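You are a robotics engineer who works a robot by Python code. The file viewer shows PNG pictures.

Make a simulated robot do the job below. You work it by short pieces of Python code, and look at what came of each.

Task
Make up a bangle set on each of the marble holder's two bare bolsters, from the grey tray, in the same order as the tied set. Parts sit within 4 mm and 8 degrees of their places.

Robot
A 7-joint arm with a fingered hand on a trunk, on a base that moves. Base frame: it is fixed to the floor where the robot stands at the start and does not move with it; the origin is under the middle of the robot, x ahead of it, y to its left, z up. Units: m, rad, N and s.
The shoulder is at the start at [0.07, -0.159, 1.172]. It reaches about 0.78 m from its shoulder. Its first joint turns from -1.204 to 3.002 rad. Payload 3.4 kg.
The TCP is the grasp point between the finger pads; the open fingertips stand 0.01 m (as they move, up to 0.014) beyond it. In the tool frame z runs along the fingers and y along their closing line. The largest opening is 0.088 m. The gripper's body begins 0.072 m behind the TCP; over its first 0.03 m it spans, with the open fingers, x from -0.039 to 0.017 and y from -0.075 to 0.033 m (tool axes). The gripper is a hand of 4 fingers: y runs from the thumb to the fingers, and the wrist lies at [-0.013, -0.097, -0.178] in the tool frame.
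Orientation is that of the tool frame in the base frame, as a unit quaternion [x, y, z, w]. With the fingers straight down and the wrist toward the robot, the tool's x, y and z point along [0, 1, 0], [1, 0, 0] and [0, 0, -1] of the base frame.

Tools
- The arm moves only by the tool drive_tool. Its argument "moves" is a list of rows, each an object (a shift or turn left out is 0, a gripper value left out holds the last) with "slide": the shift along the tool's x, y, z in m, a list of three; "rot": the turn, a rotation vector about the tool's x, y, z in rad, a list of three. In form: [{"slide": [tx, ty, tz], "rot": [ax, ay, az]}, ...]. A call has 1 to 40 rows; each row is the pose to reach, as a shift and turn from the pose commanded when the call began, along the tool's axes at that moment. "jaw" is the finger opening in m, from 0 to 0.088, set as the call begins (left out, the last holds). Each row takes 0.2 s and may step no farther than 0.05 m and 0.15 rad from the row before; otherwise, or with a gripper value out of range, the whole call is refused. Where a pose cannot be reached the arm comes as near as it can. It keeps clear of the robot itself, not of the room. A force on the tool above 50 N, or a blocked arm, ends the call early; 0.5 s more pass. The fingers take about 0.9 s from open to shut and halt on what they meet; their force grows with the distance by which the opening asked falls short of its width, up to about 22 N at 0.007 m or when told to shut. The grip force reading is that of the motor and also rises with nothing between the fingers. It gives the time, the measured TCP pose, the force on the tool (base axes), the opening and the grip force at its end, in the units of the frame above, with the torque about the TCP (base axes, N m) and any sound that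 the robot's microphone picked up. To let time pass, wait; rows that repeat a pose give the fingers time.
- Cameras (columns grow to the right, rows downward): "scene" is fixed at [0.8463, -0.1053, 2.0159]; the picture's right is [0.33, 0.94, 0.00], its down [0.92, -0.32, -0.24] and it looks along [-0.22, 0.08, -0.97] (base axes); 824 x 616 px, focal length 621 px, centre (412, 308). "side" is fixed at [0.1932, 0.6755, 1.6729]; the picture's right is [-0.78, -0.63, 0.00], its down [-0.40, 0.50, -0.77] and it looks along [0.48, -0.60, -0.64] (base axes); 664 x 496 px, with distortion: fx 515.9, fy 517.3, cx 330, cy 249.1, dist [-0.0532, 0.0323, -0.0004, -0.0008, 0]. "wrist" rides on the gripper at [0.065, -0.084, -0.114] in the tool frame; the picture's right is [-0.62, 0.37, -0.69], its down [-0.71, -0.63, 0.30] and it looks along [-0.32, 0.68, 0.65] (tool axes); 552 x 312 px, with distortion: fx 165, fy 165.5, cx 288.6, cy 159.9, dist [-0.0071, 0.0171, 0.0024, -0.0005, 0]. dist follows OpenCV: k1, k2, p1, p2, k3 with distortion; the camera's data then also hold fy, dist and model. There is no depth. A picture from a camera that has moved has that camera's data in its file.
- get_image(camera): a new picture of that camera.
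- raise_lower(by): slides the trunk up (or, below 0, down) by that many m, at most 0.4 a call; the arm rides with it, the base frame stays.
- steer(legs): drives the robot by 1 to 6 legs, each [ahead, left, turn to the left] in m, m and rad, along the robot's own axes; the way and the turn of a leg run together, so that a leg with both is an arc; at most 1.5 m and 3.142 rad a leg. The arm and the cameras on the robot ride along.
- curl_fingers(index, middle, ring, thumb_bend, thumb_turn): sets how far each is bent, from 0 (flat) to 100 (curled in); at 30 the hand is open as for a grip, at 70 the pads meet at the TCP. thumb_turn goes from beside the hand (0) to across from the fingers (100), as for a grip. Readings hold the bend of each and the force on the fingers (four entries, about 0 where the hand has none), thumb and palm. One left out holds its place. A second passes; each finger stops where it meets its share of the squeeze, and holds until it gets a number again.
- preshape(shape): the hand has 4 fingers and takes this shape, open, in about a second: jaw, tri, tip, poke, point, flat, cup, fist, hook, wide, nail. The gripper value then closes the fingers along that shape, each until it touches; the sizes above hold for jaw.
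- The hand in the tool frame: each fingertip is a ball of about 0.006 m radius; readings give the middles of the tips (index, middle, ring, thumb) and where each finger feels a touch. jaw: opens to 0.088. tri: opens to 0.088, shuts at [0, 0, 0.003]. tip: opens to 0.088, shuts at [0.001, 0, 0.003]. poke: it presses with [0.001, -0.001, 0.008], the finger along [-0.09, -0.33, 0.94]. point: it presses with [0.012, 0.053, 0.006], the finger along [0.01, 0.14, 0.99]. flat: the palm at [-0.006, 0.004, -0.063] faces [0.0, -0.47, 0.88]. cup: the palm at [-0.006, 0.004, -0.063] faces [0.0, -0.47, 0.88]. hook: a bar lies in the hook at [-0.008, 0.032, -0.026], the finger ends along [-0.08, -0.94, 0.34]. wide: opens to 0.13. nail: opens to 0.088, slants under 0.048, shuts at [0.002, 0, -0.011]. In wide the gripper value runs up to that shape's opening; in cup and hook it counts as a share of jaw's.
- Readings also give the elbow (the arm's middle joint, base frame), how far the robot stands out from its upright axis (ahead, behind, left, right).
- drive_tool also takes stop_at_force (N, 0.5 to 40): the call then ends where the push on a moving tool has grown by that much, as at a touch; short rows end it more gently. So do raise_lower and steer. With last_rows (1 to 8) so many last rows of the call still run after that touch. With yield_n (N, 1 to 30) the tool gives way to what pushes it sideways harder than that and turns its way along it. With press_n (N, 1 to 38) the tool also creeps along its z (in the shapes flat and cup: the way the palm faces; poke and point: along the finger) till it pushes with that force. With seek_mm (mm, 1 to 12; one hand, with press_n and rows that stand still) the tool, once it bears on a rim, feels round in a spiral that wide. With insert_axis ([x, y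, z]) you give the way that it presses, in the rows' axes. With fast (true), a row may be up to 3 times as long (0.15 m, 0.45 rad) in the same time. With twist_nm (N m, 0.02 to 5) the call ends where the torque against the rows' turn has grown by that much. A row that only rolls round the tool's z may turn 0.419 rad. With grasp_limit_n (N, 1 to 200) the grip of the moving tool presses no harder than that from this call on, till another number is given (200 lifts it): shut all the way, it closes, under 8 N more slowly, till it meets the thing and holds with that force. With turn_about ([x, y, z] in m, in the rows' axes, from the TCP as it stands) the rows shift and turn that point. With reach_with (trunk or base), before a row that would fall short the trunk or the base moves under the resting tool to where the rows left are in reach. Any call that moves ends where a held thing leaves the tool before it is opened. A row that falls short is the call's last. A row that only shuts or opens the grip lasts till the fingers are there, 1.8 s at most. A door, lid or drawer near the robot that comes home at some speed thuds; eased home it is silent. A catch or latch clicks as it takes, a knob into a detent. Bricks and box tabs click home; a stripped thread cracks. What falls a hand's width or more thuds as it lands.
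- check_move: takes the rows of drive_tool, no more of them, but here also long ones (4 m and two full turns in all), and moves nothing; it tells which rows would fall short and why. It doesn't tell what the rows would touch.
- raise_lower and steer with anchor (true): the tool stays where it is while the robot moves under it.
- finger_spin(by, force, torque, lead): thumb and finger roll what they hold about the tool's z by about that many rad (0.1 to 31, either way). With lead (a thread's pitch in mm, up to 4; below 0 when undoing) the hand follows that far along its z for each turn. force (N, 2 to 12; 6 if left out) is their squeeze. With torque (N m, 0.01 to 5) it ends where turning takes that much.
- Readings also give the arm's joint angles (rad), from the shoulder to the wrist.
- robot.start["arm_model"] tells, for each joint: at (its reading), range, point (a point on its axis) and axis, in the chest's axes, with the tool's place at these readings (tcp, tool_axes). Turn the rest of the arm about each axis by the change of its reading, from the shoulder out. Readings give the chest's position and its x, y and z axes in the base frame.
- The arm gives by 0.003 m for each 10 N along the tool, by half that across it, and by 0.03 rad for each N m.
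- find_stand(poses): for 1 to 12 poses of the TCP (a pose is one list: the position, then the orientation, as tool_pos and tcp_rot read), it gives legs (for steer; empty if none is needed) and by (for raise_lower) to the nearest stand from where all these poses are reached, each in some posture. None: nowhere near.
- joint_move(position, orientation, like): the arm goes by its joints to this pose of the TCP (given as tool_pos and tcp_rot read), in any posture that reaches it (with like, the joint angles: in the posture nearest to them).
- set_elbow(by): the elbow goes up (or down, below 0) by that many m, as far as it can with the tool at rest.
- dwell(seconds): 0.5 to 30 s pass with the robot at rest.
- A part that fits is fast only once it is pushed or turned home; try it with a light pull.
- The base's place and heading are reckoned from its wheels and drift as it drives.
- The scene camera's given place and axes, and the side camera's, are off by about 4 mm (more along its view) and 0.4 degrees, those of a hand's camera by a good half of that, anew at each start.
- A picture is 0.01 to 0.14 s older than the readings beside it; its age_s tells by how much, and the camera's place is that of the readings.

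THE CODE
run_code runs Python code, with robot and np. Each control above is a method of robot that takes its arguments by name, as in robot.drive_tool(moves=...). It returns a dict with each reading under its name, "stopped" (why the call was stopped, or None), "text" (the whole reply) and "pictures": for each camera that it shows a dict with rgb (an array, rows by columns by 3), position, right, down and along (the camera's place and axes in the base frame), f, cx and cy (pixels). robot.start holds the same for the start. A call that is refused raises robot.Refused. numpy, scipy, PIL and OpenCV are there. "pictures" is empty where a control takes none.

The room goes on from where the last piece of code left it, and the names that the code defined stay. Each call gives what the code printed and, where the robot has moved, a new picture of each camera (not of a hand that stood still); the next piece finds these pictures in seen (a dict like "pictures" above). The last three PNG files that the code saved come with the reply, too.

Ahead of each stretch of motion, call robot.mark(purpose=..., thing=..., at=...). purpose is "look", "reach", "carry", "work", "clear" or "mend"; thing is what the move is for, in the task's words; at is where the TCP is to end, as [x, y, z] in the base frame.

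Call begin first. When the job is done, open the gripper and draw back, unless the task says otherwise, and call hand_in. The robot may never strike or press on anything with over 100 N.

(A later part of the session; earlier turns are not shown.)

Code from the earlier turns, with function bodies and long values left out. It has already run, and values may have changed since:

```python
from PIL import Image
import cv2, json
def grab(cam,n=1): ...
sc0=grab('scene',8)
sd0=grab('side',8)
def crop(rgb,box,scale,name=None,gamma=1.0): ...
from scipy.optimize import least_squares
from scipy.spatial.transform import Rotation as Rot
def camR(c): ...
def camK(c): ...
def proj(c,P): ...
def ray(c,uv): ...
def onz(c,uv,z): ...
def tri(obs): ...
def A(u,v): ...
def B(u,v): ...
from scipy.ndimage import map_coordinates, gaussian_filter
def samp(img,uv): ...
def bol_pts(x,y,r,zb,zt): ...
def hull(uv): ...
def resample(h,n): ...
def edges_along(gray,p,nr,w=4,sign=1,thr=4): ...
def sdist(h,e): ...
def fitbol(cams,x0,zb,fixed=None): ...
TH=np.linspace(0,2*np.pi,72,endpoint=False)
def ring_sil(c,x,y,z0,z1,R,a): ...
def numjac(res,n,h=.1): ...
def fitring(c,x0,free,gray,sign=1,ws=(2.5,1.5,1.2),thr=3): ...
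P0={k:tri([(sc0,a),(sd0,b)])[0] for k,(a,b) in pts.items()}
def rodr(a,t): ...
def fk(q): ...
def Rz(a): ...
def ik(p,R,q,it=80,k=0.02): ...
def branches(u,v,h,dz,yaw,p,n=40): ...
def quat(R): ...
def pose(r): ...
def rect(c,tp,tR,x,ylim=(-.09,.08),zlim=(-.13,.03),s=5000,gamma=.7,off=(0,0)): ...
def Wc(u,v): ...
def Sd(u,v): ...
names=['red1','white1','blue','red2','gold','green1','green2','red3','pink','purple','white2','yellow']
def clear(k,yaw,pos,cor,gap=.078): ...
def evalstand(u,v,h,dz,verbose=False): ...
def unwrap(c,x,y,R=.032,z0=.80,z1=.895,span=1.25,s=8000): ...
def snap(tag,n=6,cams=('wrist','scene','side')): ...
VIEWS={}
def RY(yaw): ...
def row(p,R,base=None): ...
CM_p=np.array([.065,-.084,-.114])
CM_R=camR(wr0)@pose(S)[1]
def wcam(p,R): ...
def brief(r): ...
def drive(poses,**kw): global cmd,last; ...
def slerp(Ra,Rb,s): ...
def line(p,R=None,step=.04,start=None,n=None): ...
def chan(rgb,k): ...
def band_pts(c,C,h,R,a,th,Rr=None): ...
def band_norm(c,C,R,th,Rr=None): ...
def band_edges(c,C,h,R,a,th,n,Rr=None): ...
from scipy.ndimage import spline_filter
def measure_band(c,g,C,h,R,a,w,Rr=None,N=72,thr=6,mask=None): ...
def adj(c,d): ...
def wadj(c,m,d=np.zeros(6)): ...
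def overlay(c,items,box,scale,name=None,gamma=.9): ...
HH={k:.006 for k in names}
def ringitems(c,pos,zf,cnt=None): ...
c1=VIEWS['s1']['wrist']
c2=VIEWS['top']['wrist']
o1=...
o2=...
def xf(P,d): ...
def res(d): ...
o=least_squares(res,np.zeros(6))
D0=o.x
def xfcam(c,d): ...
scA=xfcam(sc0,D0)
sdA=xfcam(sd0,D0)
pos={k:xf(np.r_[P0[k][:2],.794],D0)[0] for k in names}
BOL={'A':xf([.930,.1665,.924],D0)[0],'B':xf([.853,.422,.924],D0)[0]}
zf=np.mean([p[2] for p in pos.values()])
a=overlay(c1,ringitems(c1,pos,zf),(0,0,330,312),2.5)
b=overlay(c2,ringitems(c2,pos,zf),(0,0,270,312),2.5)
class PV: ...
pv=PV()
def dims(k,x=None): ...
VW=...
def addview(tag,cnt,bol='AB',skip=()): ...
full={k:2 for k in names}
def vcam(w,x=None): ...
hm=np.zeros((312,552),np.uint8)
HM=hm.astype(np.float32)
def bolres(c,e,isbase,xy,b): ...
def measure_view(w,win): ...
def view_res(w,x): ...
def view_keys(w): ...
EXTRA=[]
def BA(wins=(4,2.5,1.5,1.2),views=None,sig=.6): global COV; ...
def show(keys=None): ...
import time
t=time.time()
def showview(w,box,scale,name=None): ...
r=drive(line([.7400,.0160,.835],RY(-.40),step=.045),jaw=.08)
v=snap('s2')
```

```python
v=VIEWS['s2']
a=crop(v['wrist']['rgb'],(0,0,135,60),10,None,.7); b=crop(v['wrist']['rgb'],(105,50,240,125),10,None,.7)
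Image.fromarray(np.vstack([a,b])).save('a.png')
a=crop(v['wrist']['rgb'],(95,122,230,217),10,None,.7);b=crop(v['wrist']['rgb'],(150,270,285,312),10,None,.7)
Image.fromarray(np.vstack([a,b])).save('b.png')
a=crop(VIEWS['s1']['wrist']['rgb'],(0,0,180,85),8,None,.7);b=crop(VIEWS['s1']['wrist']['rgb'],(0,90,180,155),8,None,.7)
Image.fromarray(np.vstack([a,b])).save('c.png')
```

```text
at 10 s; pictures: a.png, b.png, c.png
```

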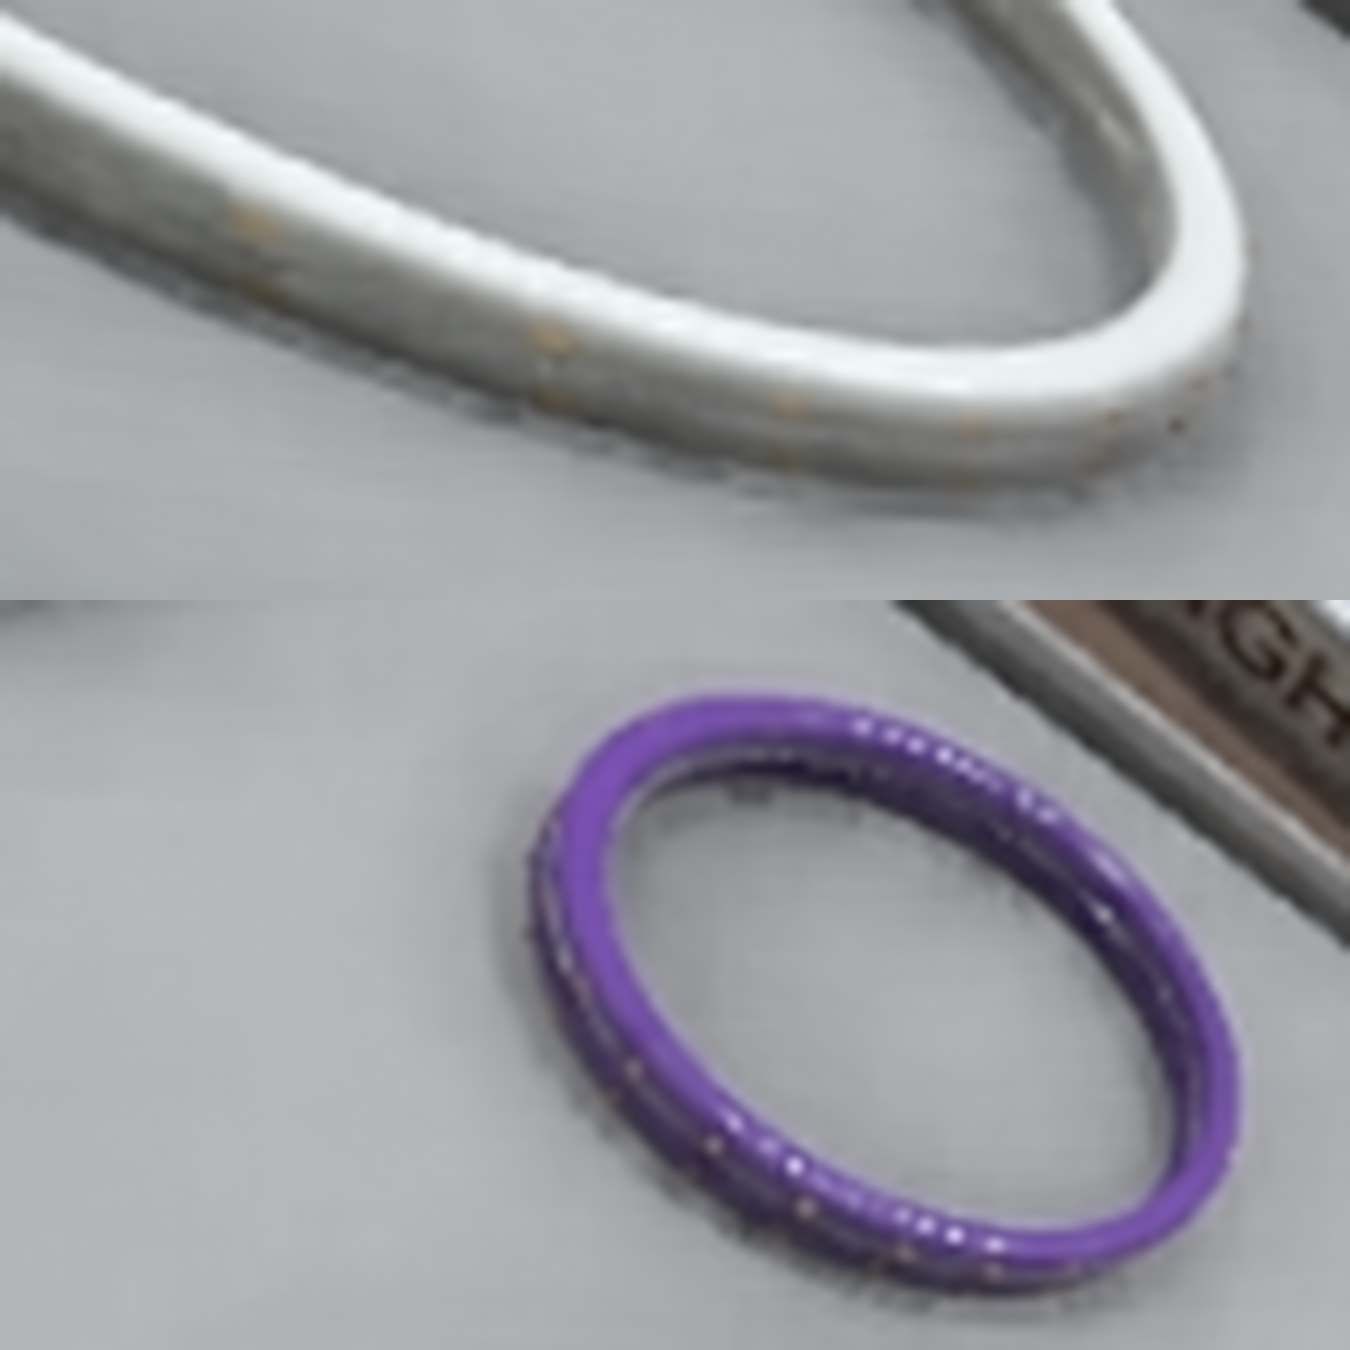

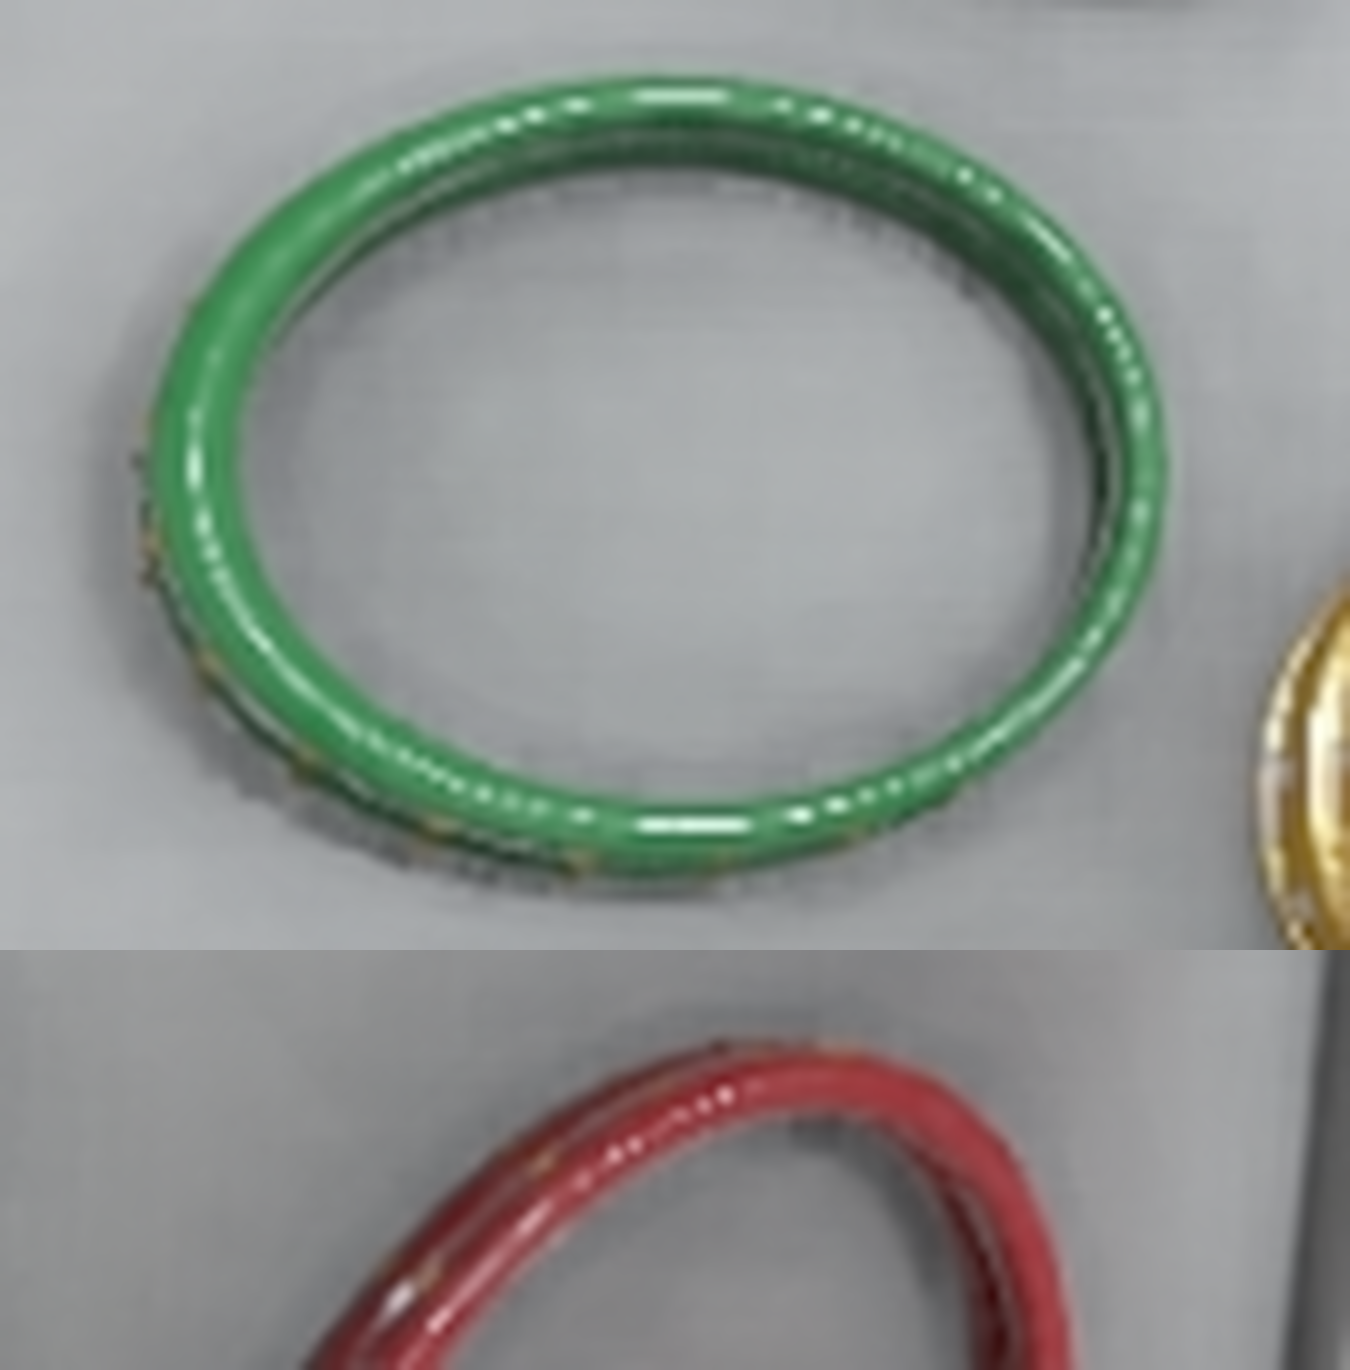

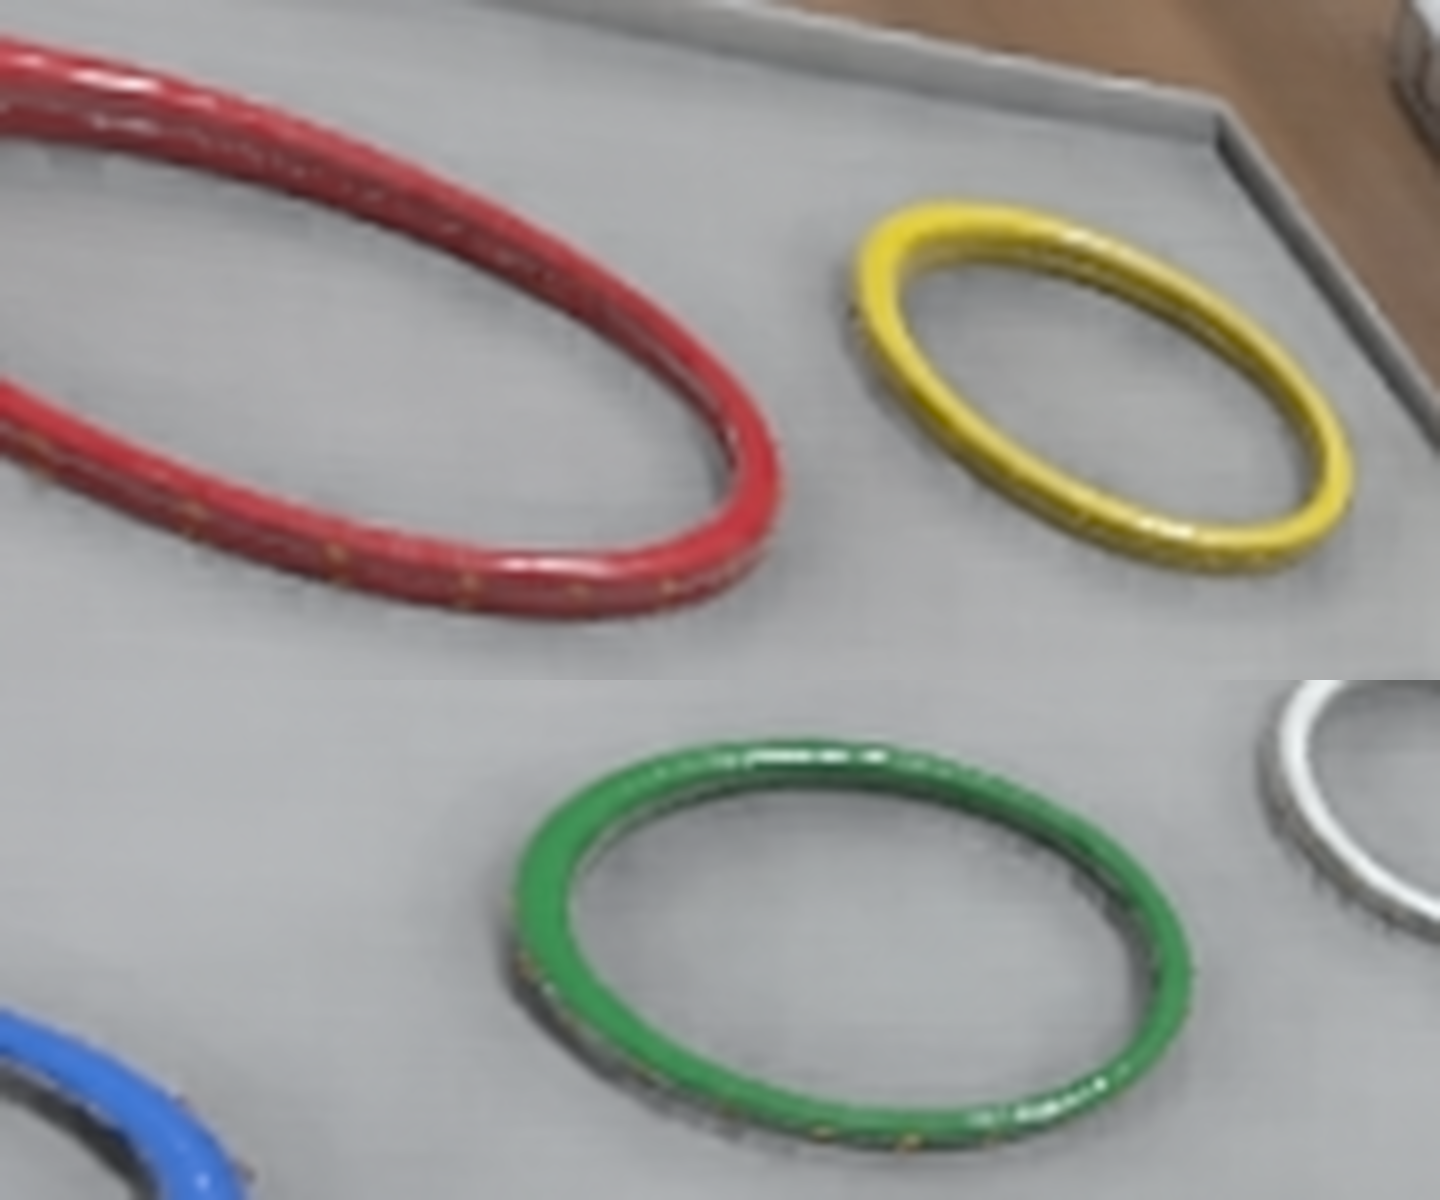

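```python
_chan=chan
def chan(rgb,k):
    if k in('gold','pink'):
        L=rgb.mean(2); mx=rgb.max(2); mn=rgb.min(2)
        return np.minimum(np.maximum(300*(mx-mn)/(3*L+30),1.2*(L-175)),45)*1.6
    return _chan(rgb,k)
for w in VW:
    for k in('gold','pink'): w.get('g',{}).pop(k,None)
addview('s2',full)
BA((3,2,1.5,1.2)); show()
def oncyl(c,uv,xy,R,far=False):
    d=ray(c,uv); o=c['position'][:2]-xy; a=(d[:,:2]**2).sum(1); b=d[:,:2]@o; cc=o@o-R*R
    t=(-b+(1 if far else -1)*np.sqrt(b*b-a*cc))/a; return c['position']+d*t[:,None]
c=vcam(VW[-1])
dots=(np.array([(255,220),(262,292),(552,338),(555,400),(790,403),(783,458),(968,428),(965,480)])+.5)/10-.5
Q=oncyl(c,dots,pv.g('white2')+[.0016,.0013],.033); print(Q, Q[::2,2]-Q[1::2,2])
showview(VW[-1],(0,0,340,312),4,'a.png')
w=[w for w in VW if w['tag']=='s1'][0]
xy=(pv.g('A')+pv.g('B'))/2
im,zs=unwrap(vcam(w),xy[0],xy[1],R=.0325,z0=.795,z1=.89)
av=np.repeat(im[:,120:-120].mean(1,keepdims=True),200,1)
o=(255*(np.hstack([im,av])/255)**.7).astype(np.uint8).copy()
for z in np.arange(.80,.89,.01): cv2.putText(o,'_%.2f'%z,(0,int((.89-z)*8000)),0,.5,(0,255,255))
Image.fromarray(o).save('b.png')
```

```text
sc0 1023 0.18; sd0 1248 0.23; top 1050 0.18; s1 865 0.18; s2 397 0.17; 
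scene     [ 2.18  9.13  4.4  -4.61 -2.06  1.06] +- [3.1 3.1 3.1 2.3 2.3 3.5]
side      [10.01  6.55  8.78 -0.62 10.52 -4.67] +- [3.  2.7 2.9 1.4 1.6 3.6]
mount     [ 3.1   0.87  0.76 -1.59 -0.67 -0.85] +- [1.3 1.3 2.3 1.5 1.4 3.5]
red1      [643.08 -16.36] +- [1.3 1.3]
white1    [617.44  69.08] +- [20. 20.]
blue      [583.21 161.23] +- [1.3 1.4]
red2      [561.54 243.22] +- [1.4 1.4]
gold      [738.86  19.88] +- [1.3 1.4]
green1    [712.2   98.23] +- [1.3 1.3]
green2    [669.4  196.53] +- [1.3 1.3]
red3      [639.47 287.54] +- [1.5 1.4]
pink      [841.66  54.02] +- [1.4 1.5]
purple    [791.92 142.69] +- [1.3 1.4]
white2    [752.92 228.28] +- [20. 20.]
yellow    [718.99 319.83] +- [1.5 1.4]
zf        [790.24] +- [2.4]
thin      [ 1.83 30.62  1.49] +- [0.1 0.1 0. ]
dgold     [11.88 30.18  1.88] +- [0.4 0.2 0.2]
dpink     [ 6.84 30.53  1.19] +- [0.3 0.2 0.3]
A         [936.9  154.19] +- [1.4 1.6]
B         [861.41 410.83] +- [1.8 1.6]
bol       [ 26.44 918.35 805.85] +- [0.3 2.4 2.4]
biasscene [ 0.42 -0.16] +- [0.  0.1]
biasside  [ 0.42 -0.01] +- [0.  0.1]
biaswrist [ 0.45 -0.04] +- [0.  0.1]
vtop      [-0.66 -0.16  0.12 -0.04  2.73  0.32] +- [0.5 0.5 0.6 1.1 1.2 0.9]
vs1       [ 0.2   0.2  -0.24 -0.69 -2.35 -1.41] +- [0.5 0.5 0.4 1.1 1.2 0.9]
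vs2       [ 0.41 -0.12  0.07  0.29 -0.91  1.21] +- [0.6 0.6 0.5 1.3 1.3 1. ]
[[0.7283 0.2095 0.7934]
 [0.7277 0.2104 0.7873]
 [0.7342 0.2036 0.7932]
 [0.7336 0.204  0.7877]
 [0.7415 0.1993 0.7933]
 [0.7407 0.1996 0.788 ]
 [0.7493 0.197  0.7934]
 [0.7487 0.1971 0.7883]] [0.0061 0.0056 0.0053 0.0051]
at 10 s; pictures: a.png, b.png
```

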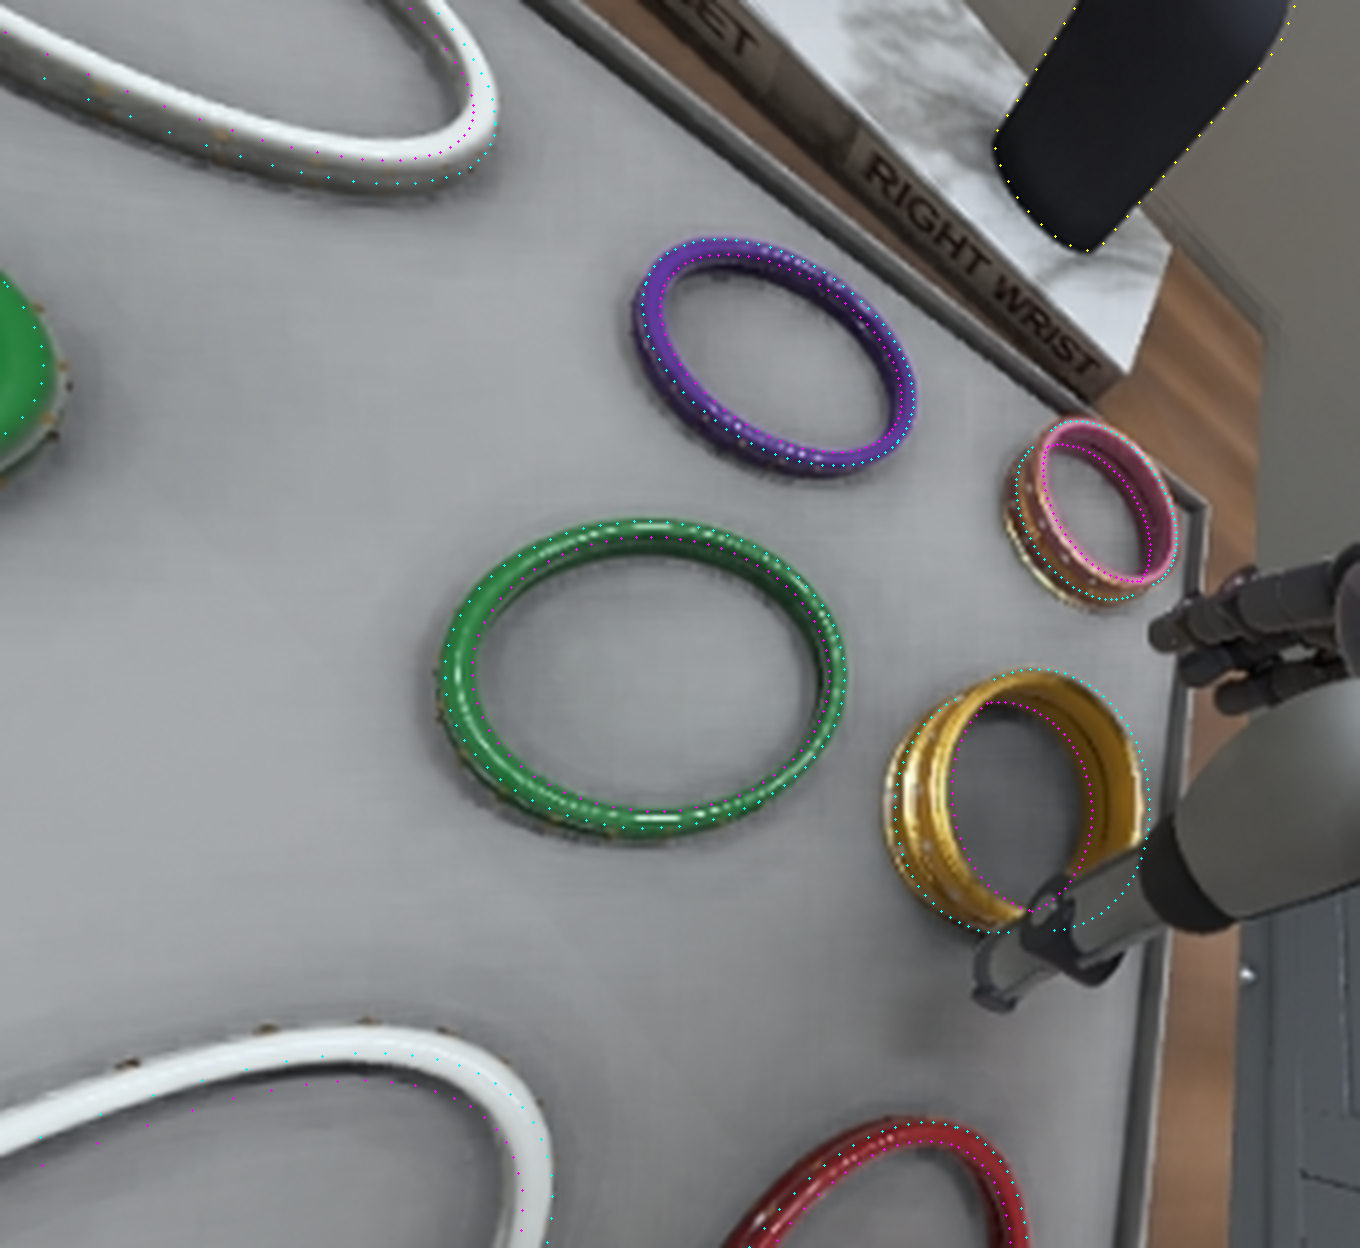

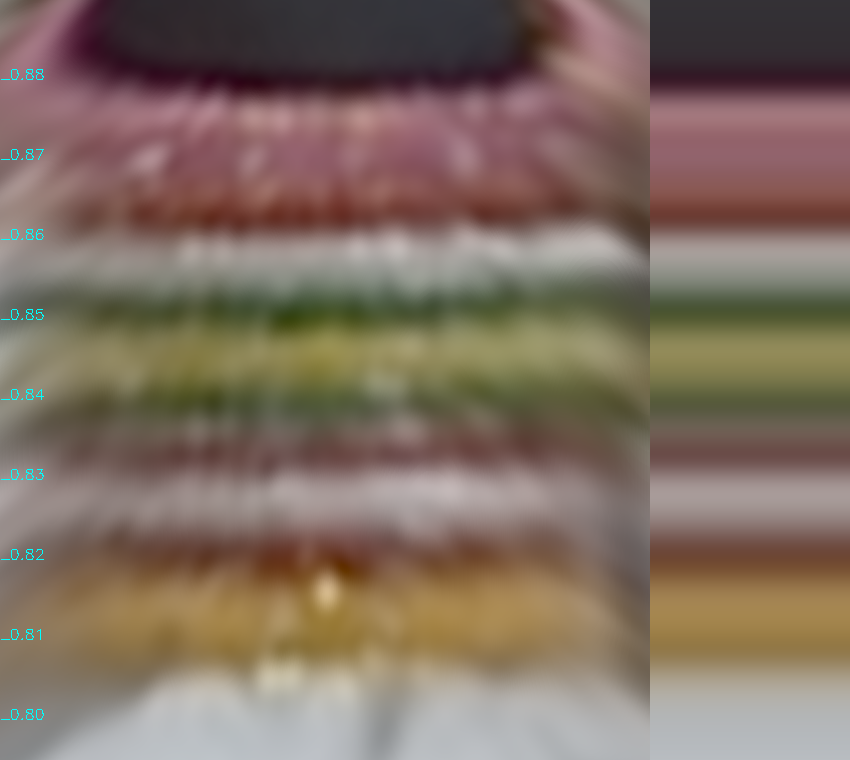

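```python
def lum(rgb): return rgb@np.array([.299,.587,.114])
def chan(rgb,k):
    if k.startswith('white'): return lum(rgb)
    if k in('yellow','gold'): return -rgb[...,2]
    if k=='pink': return -rgb[...,1]
    return -lum(rgb)
def tube(c,C,h,R,a,th,Rr=None):
    """one bangle with middle C: image points of its outer and inner outline, and the upward part of the outline's normal"""
    er=np.c_[np.cos(th),np.sin(th),0*th]; et=np.c_[-np.sin(th),np.cos(th),0*th]; ez=np.array([0,0,1.])
    if Rr is not None: er=er@Rr.T; et=et@Rr.T; ez=Rr[:,2]
    P=C+R*er; n=np.cross(et,P-c['position']); n/=np.linalg.norm(n,axis=1)[:,None]; nr=np.sum(n*er,1); n*=np.sign(nr)[:,None]; nr=np.abs(nr); nz=n@ez
    b=min(h/2,.003); fl=h/2-b; s=np.sqrt((a*nr)**2+(b*nz)**2)
    off=(a*a*nr/s)[:,None]*er+(b*b*nz/s+fl*np.sign(nz))[:,None]*ez
    uv=proj(c,np.vstack([P+off,P-off])).reshape(2,len(th),2); return uv,nz
def measure_tube(c,g,C,h,R,a,w,Rr=None,N=72,thr=8,mask=None,both=False,absg=False):
    th=np.linspace(0,2*np.pi,N,endpoint=False); n=band_norm(c,C,R,th,Rr); uvs,nz=tube(c,C,h,R,a,th,Rr); s=np.arange(-w,w+.01,.1); M=[];OK=[]; H,W=g.shape
    for p,sg,up in ((uvs[0],-1,nz),(uvs[1],1,-nz)):
        uv=p[:,None,:]+s[None,:,None]*n[:,None,:]
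        v=map_coordinates(g,[uv[...,1],uv[...,0]],order=3,mode='nearest',prefilter=False); gr=sg*np.gradient(v,s,axis=1)
        if absg: gr=np.abs(gr)
        i=gr.argmax(1)
        ok=(gr.max(1)>thr)&(i>0)&(i<len(s)-1)&(uv[...,0].min(1)>1)&(uv[...,0].max(1)<W-2)&(uv[...,1].min(1)>1)&(uv[...,1].max(1)<H-2)
        if not both: ok&=up>-.02
        if mask is not None: ok&=samp(mask,uv).max(1)<.01
        M.append(np.sum(p*n,1)+s[i]); OK.append(ok)
    return th,n,M,OK
def tube_res(c,C,h,R,a,m,bi=0,Rr=None):
    th,n,M,OK=m; uv,_=tube(c,C,h,R,a,th,Rr); eo,ei=np.einsum('kij,ij->ki',uv,n); sc_=np.maximum(1,(eo-ei)/6)
    return np.r_[((eo+bi-M[0])/sc_)[OK[0]],((ei-bi-M[1])/sc_)[OK[1]]]
def measure_view(w,win):
    c=vcam(w); w['m']=[]; w['b']=[]; mask=HM if w['type']=='wrist' else None
    for k,n_ in w['cnt'].items():
        if n_==0 or (k in('pink','gold') and w['type']=='scene'): continue
        h,R,a=dims(k); C=np.r_[pv.g(k),pv.g('zf')[0]+(n_-.5)*h]
        if (C-c['position'])@c['along']<.35*np.linalg.norm(C-c['position']): continue
        g=w.setdefault('g',{}).get(k)
        if g is None: g=w['g'][k]=spline_filter(chan(c['rgb'],k).astype(float),3)
        m=measure_tube(c,g,C,h,R,a,win,mask=mask,N=80,absg=k in('gold','pink'))
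        if m[3][0].sum()+m[3][1].sum()>12: w['m'].append((k,n_,m))
    for k in w['bol']:
        xy=pv.g(k); b=pv.g('bol'); Cc=np.r_[xy,b[1]]
        if (Cc-c['position'])@c['along']<.45*np.linalg.norm(Cc-c['position']): continue
        p,nr=resample(hull(proj(c,bol_pts(xy[0],xy[1],b[0],b[2],b[1]))),80)
        H,W=c['rgb'].shape[:2]; ok=(p[:,0]>5)&(p[:,0]<W-6)&(p[:,1]>5)&(p[:,1]<H-6)
        if mask is not None: ok&=samp(mask,p)<.01
        if ok.sum()<10: continue
        e=edges_along(lum(c['rgb']),p[ok],nr[ok],win,1,5)
        if len(e)<10: continue
        d=ray(c,e); o=c['position']; t=((xy-o[:2])*d[:,:2]).sum(1)/(d[:,:2]**2).sum(1); z=o[2]+d[:,2]*t
        keep=(np.abs(z-b[2])>.003)&(z>w.get('zmin',{}).get(k,-9)); w['b'].append((k,e[keep],(z<b[2])[keep]))
def view_res(w,x):
    c=vcam(w,x); out=[]; bi=pv.g('bias'+w['type'],x)
    for k,n_,m in w['m']:
        h,R,a=dims(k,x); C=np.r_[pv.g(k,x),pv.g('zf',x)[0]+(n_-.5)*h]
        out.append(tube_res(c,C,h,R,a,m,bi[0])/(3 if k in('gold','pink') else 1))
    for k,e,ib in w['b']: out.append(bolres(c,e,ib,pv.g(k,x),pv.g('bol',x))-bi[1])
    return np.concatenate(out) if out else np.zeros(0)
def setp(k,v,sg=None):
    pv.x[pv.idx[k]]=v; pv.x0[pv.idx[k]]=v
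    if sg is not None: pv.sg[pv.idx[k]]=sg
setp('thin',[.006,.0306,.002],[1e-5,.001,.001]); setp('dgold',[.012,.031,.0024],[.0003,.0005,.0003]); setp('dpink',[.010,.031,.0024],[.0003,.0005,.0003]); setp('zf',.784,.02)
setp('white1',[.6190,.0715]); setp('white2',[.7545,.2305]); setp('gold',[.7412,.0185]); setp('pink',[.8428,.054])
for t in('scene','side','wrist'): setp('bias'+t,[0,0],.15)
for w in VW: w['g']={}
BA((3,2,1.5,1.2)); show()
def showview(w,box,scale,name=None):
    c=vcam(w); it=[]
    for k,n_ in w['cnt'].items():
        h,R,a=dims(k); xy=pv.g(k); z=pv.g('zf')[0]
        if n_ and (np.r_[xy,z]-c['position'])@c['along']>.06:
            for j in range(n_):
                uv,nz=tube(c,np.r_[xy,z+(j+.5)*h],h,R,a,TH)
                if j==n_-1: it+=[(uv[0][nz>0],(0,255,255)),(uv[1][nz<0],(0,255,255))]
                if j==0: it+=[(uv[0][nz<0],(255,0,255)),(uv[1][nz>0],(255,0,255))]
    for k in 'AB':
        xy=pv.g(k); b=pv.g('bol')
        if (np.r_[xy,b[1]]-c['position'])@c['along']>.06: it.append((resample(hull(proj(c,bol_pts(xy[0],xy[1],b[0],b[2],b[1]))),60)[0],(255,255,0)))
    return overlay(c,it,box,scale,name)
showview(VW[-1],(0,0,340,312),4,'a.png'); showview(VW[0],(390,230,720,490),4,'b.png');
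```

```text
sc0 893 0.16; sd0 1083 0.25; top 970 0.16; s1 776 0.14; s2 394 0.14; 
scene     [ 4.01  8.76  5.73 -6.45  0.4   0.29] +- [3.2 3.2 3.1 2.4 2.3 3.6]
side      [10.09  1.46 14.55  4.68 15.69 -3.06] +- [3.  2.8 2.9 1.5 1.8 3.6]
mount     [ 0.55  0.44  0.59  4.21  4.   -0.78] +- [1.3 1.3 2.3 1.5 1.3 3.5]
red1      [641.15 -18.5 ] +- [1.3 1.3]
white1    [617.38  69.98] +- [1.3 1.3]
blue      [580.99 159.69] +- [1.3 1.3]
red2      [559.35 242.57] +- [1.4 1.4]
gold      [737.26  18.13] +- [1.4 1.4]
green1    [710.56  96.49] +- [1.3 1.3]
green2    [667.55 195.08] +- [1.3 1.3]
red3      [637.55 286.67] +- [1.5 1.4]
pink      [838.68  52.43] +- [1.5 1.5]
purple    [790.33 140.97] +- [1.3 1.4]
white2    [754.53 230.09] +- [1.4 1.4]
yellow    [716.08 316.47] +- [1.5 1.4]
zf        [781.98] +- [2.4]
thin      [ 6.   30.79  2.02] +- [0.  0.1 0.1]
dgold     [12.06 30.59  2.27] +- [0.3 0.2 0.2]
dpink     [ 9.79 31.17  2.12] +- [0.3 0.2 0.3]
A         [936.4  152.42] +- [1.4 1.6]
B         [860.81 409.97] +- [1.7 1.6]
bol       [ 26.5  915.26 802.54] +- [0.2 2.4 2.4]
biasscene [ 0.04 -0.11] +- [0.1 0.1]
biasside  [0.08 0.05] +- [0.1 0.1]
biaswrist [ 0.13 -0.02] +- [0.1 0.1]
vtop      [-0.07  0.    0.07 -0.28  1.05  0.32] +- [0.5 0.5 0.6 1.1 1.2 0.9]
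vs1       [-0.07  0.06 -0.42  0.35 -0.05 -1.3 ] +- [0.5 0.5 0.4 1.1 1.2 0.9]
vs2       [ 0.11 -0.1   0.31 -0.05 -0.21  1.09] +- [0.6 0.6 0.5 1.3 1.3 1. ]
at 10 s; pictures: a.png, b.png
```

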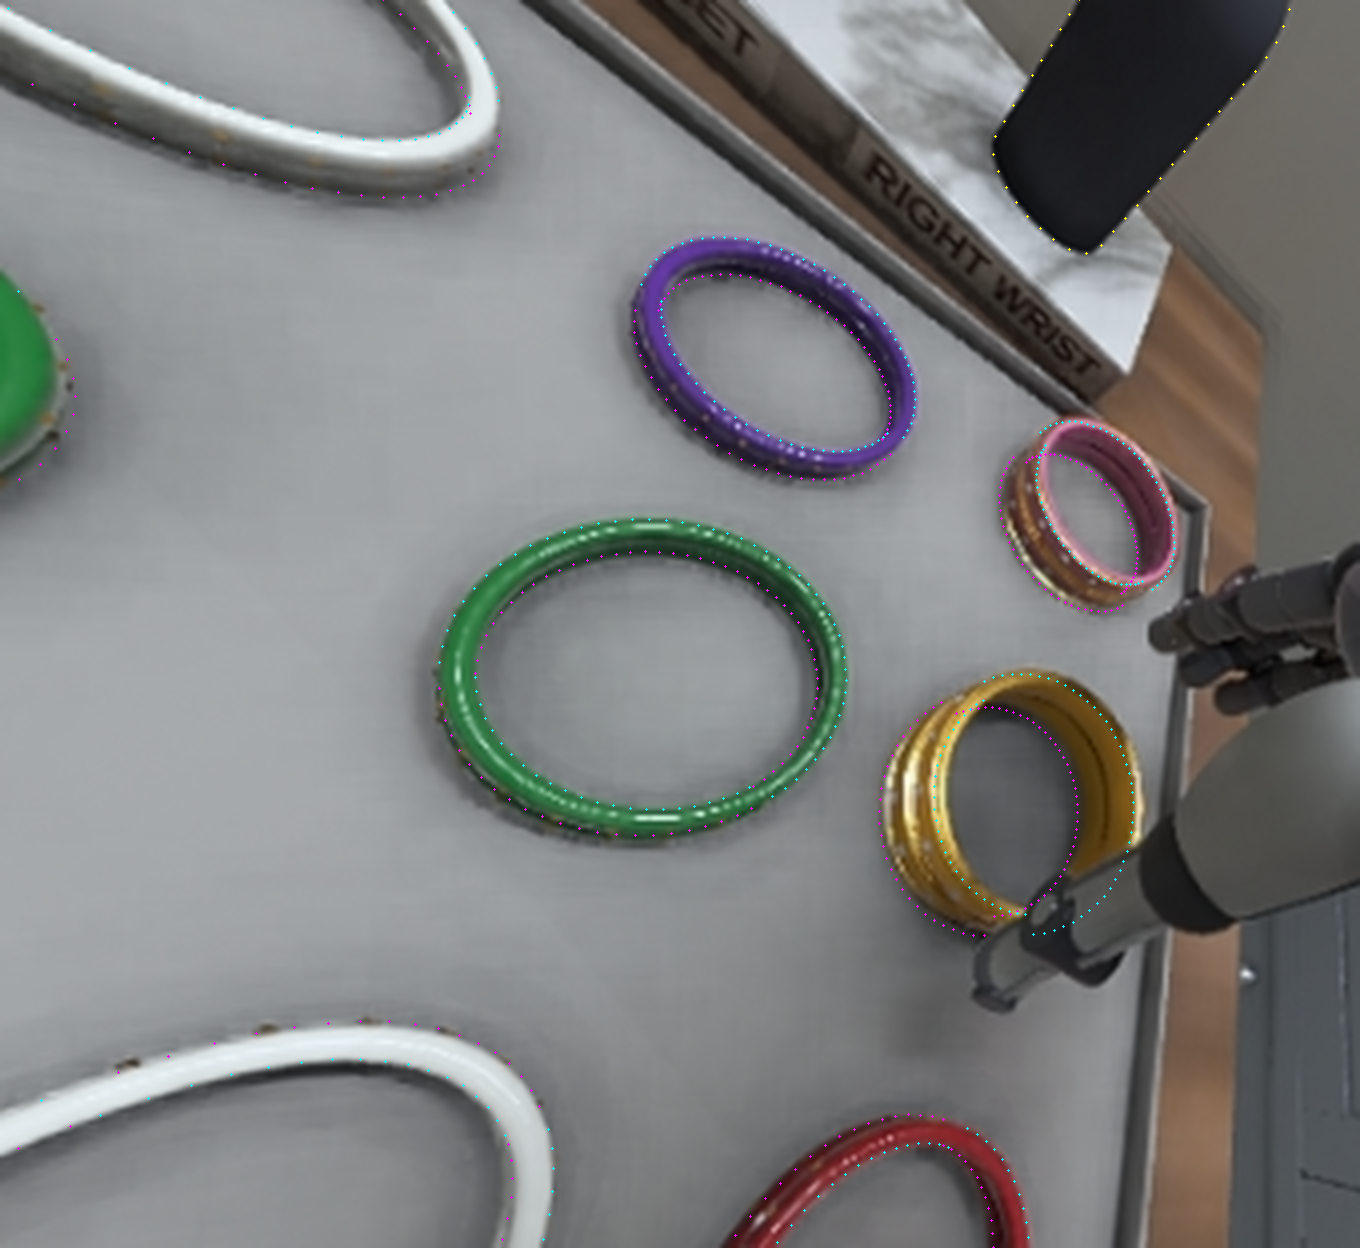

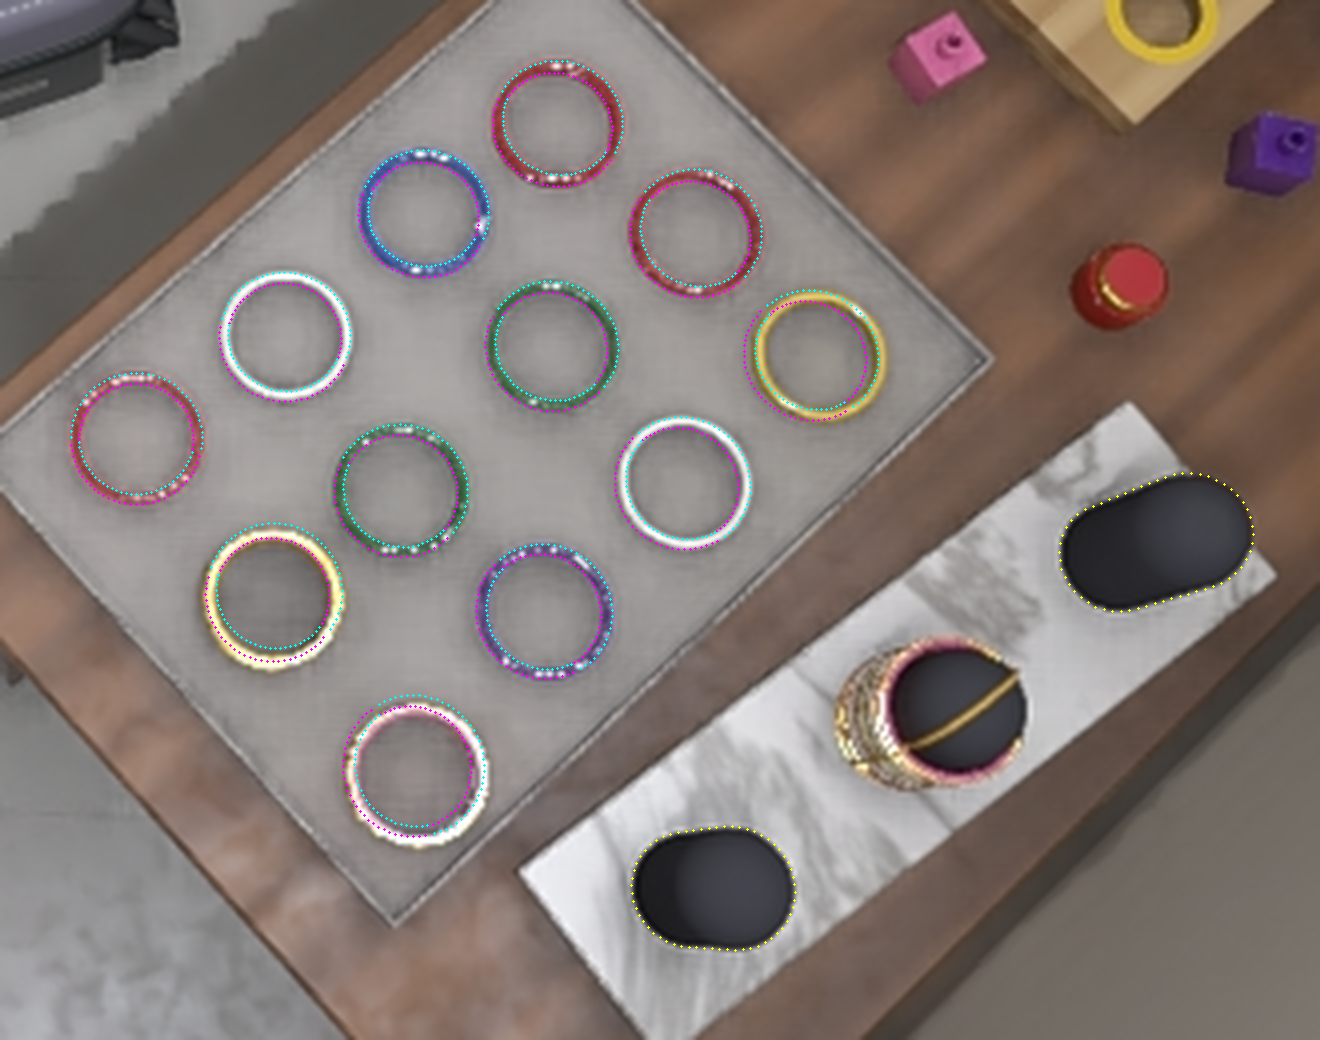

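```python
import inspect
def chan(rgb,k):
    if k.startswith('white'): return lum(rgb)
    if k in('yellow','gold','pink'): return rgb[...,0]*1.0
    return -lum(rgb)
def measure_view(w,win):
    c=vcam(w); w['m']=[]; w['b']=[]; mask=HM if w['type']=='wrist' else None
    for k,n_ in w['cnt'].items():
        if n_==0 or (k in('pink','gold') and w['type']!='scene'): continue
        h,R,a=dims(k); C=np.r_[pv.g(k),pv.g('zf')[0]+(n_-.5)*h]
        if (C-c['position'])@c['along']<.35*np.linalg.norm(C-c['position']): continue
        g=w.setdefault('g',{}).get(k)
        if g is None: g=w['g'][k]=spline_filter(chan(c['rgb'],k).astype(float),3)
        m=measure_tube(c,g,C,h,R,a,win,mask=mask,N=80,both=w['type']=='scene' and k in('gold','pink'))
        if m[3][0].sum()+m[3][1].sum()>12: w['m'].append((k,n_,m))
    for k in w['bol']:
        xy=pv.g(k); b=pv.g('bol'); Cc=np.r_[xy,b[1]]
        if (Cc-c['position'])@c['along']<.45*np.linalg.norm(Cc-c['position']): continue
        p,nr=resample(hull(proj(c,bol_pts(xy[0],xy[1],b[0],b[2],b[1]))),80)
        H,W=c['rgb'].shape[:2]; ok=(p[:,0]>5)&(p[:,0]<W-6)&(p[:,1]>5)&(p[:,1]<H-6)
        if mask is not None: ok&=samp(mask,p)<.01
        if ok.sum()<10: continue
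        e=edges_along(lum(c['rgb']),p[ok],nr[ok],win,1,5)
        if len(e)<10: continue
        d=ray(c,e); o=c['position']; t=((xy-o[:2])*d[:,:2]).sum(1)/(d[:,:2]**2).sum(1); z=o[2]+d[:,2]*t
        keep=(np.abs(z-b[2])>.003)&(z>w.get('zmin',{}).get(k,-9)); w['b'].append((k,e[keep],(z<b[2])[keep]))
setp('gold',[.7402,.0165]); setp('pink',[.8420,.0525]); setp('yellow',[.718,.3195])
for w in VW: w['g']={}
BA((2.5,1.5,1.2)); show()
showview(VW[-1],(0,0,340,312),4,'a.png'); showview(VW[0],(390,230,720,490),4,'b.png');
c=vcam(VW[-1]); v=VIEWS['s2']; Rt=camR(v['wrist']).T@CM_R; pt=v['wrist']['position']-Rt@CM_p
it=[]
for t in v['tips']:
    P=pt+Rt@t; d=P-c['position']; d/=np.linalg.norm(d); e1=np.cross(d,[0,0,1]); e1/=np.linalg.norm(e1); e2=np.cross(d,e1)
    it.append((proj(c,P+.006*(np.outer(np.cos(TH[::2]),e1)+np.outer(np.sin(TH[::2]),e2))),(0,255,0)))
overlay(c,it,(225,130,345,270),8,'c.png',.7);
```

```text
sc0 1222 0.11; sd0 953 0.25; top 827 0.17; s1 660 0.12; s2 296 0.15; 
scene     [ 6.07 10.04  6.22 -8.04  1.86  0.54] +- [3.2 3.2 3.1 2.3 2.3 3.6]
side      [10.49  2.59 14.55  2.79 17.01 -2.18] +- [3.  2.8 2.9 1.5 1.8 3.6]
mount     [ 0.19  0.88  0.5   5.93  3.57 -0.66] +- [1.3 1.3 2.3 1.5 1.3 3.5]
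red1      [641.28 -19.12] +- [1.3 1.3]
white1    [617.44  69.45] +- [1.3 1.3]
blue      [581.06 159.16] +- [1.3 1.3]
red2      [559.35 242.04] +- [1.4 1.4]
gold      [740.54  15.84] +- [1.4 1.4]
green1    [710.68  95.97] +- [1.3 1.3]
green2    [667.63 194.5 ] +- [1.3 1.3]
red3      [637.61 286.02] +- [1.5 1.4]
pink      [843.54  51.67] +- [1.4 1.5]
purple    [790.35 140.41] +- [1.3 1.4]
white2    [754.59 229.45] +- [1.4 1.4]
yellow    [718.4  318.67] +- [1.5 1.4]
zf        [782.04] +- [2.4]
thin      [ 6.   30.79  2.  ] +- [0.  0.1 0.1]
dgold     [11.99 31.29  2.26] +- [0.3 0.3 0.2]
dpink     [ 9.99 31.48  2.18] +- [0.3 0.2 0.2]
A         [936.85 152.04] +- [1.4 1.6]
B         [861.05 409.72] +- [1.7 1.6]
bol       [ 26.56 914.45 801.71] +- [0.2 2.4 2.4]
biasscene [ 0.01 -0.11] +- [0.  0.1]
biasside  [0.07 0.05] +- [0.1 0.1]
biaswrist [ 0.14 -0.02] +- [0.1 0.1]
vtop      [-0.01  0.13 -0.08 -0.02  0.82  0.58] +- [0.5 0.5 0.6 1.1 1.2 0.9]
vs1       [-0.12  0.02 -0.34  0.12  0.3  -1.65] +- [0.5 0.5 0.4 1.1 1.2 0.9]
vs2       [ 0.08 -0.18  0.39 -0.19 -0.06  1.17] +- [0.6 0.6 0.5 1.3 1.3 1. ]
at 10 s; pictures: a.png, b.png, c.png
```

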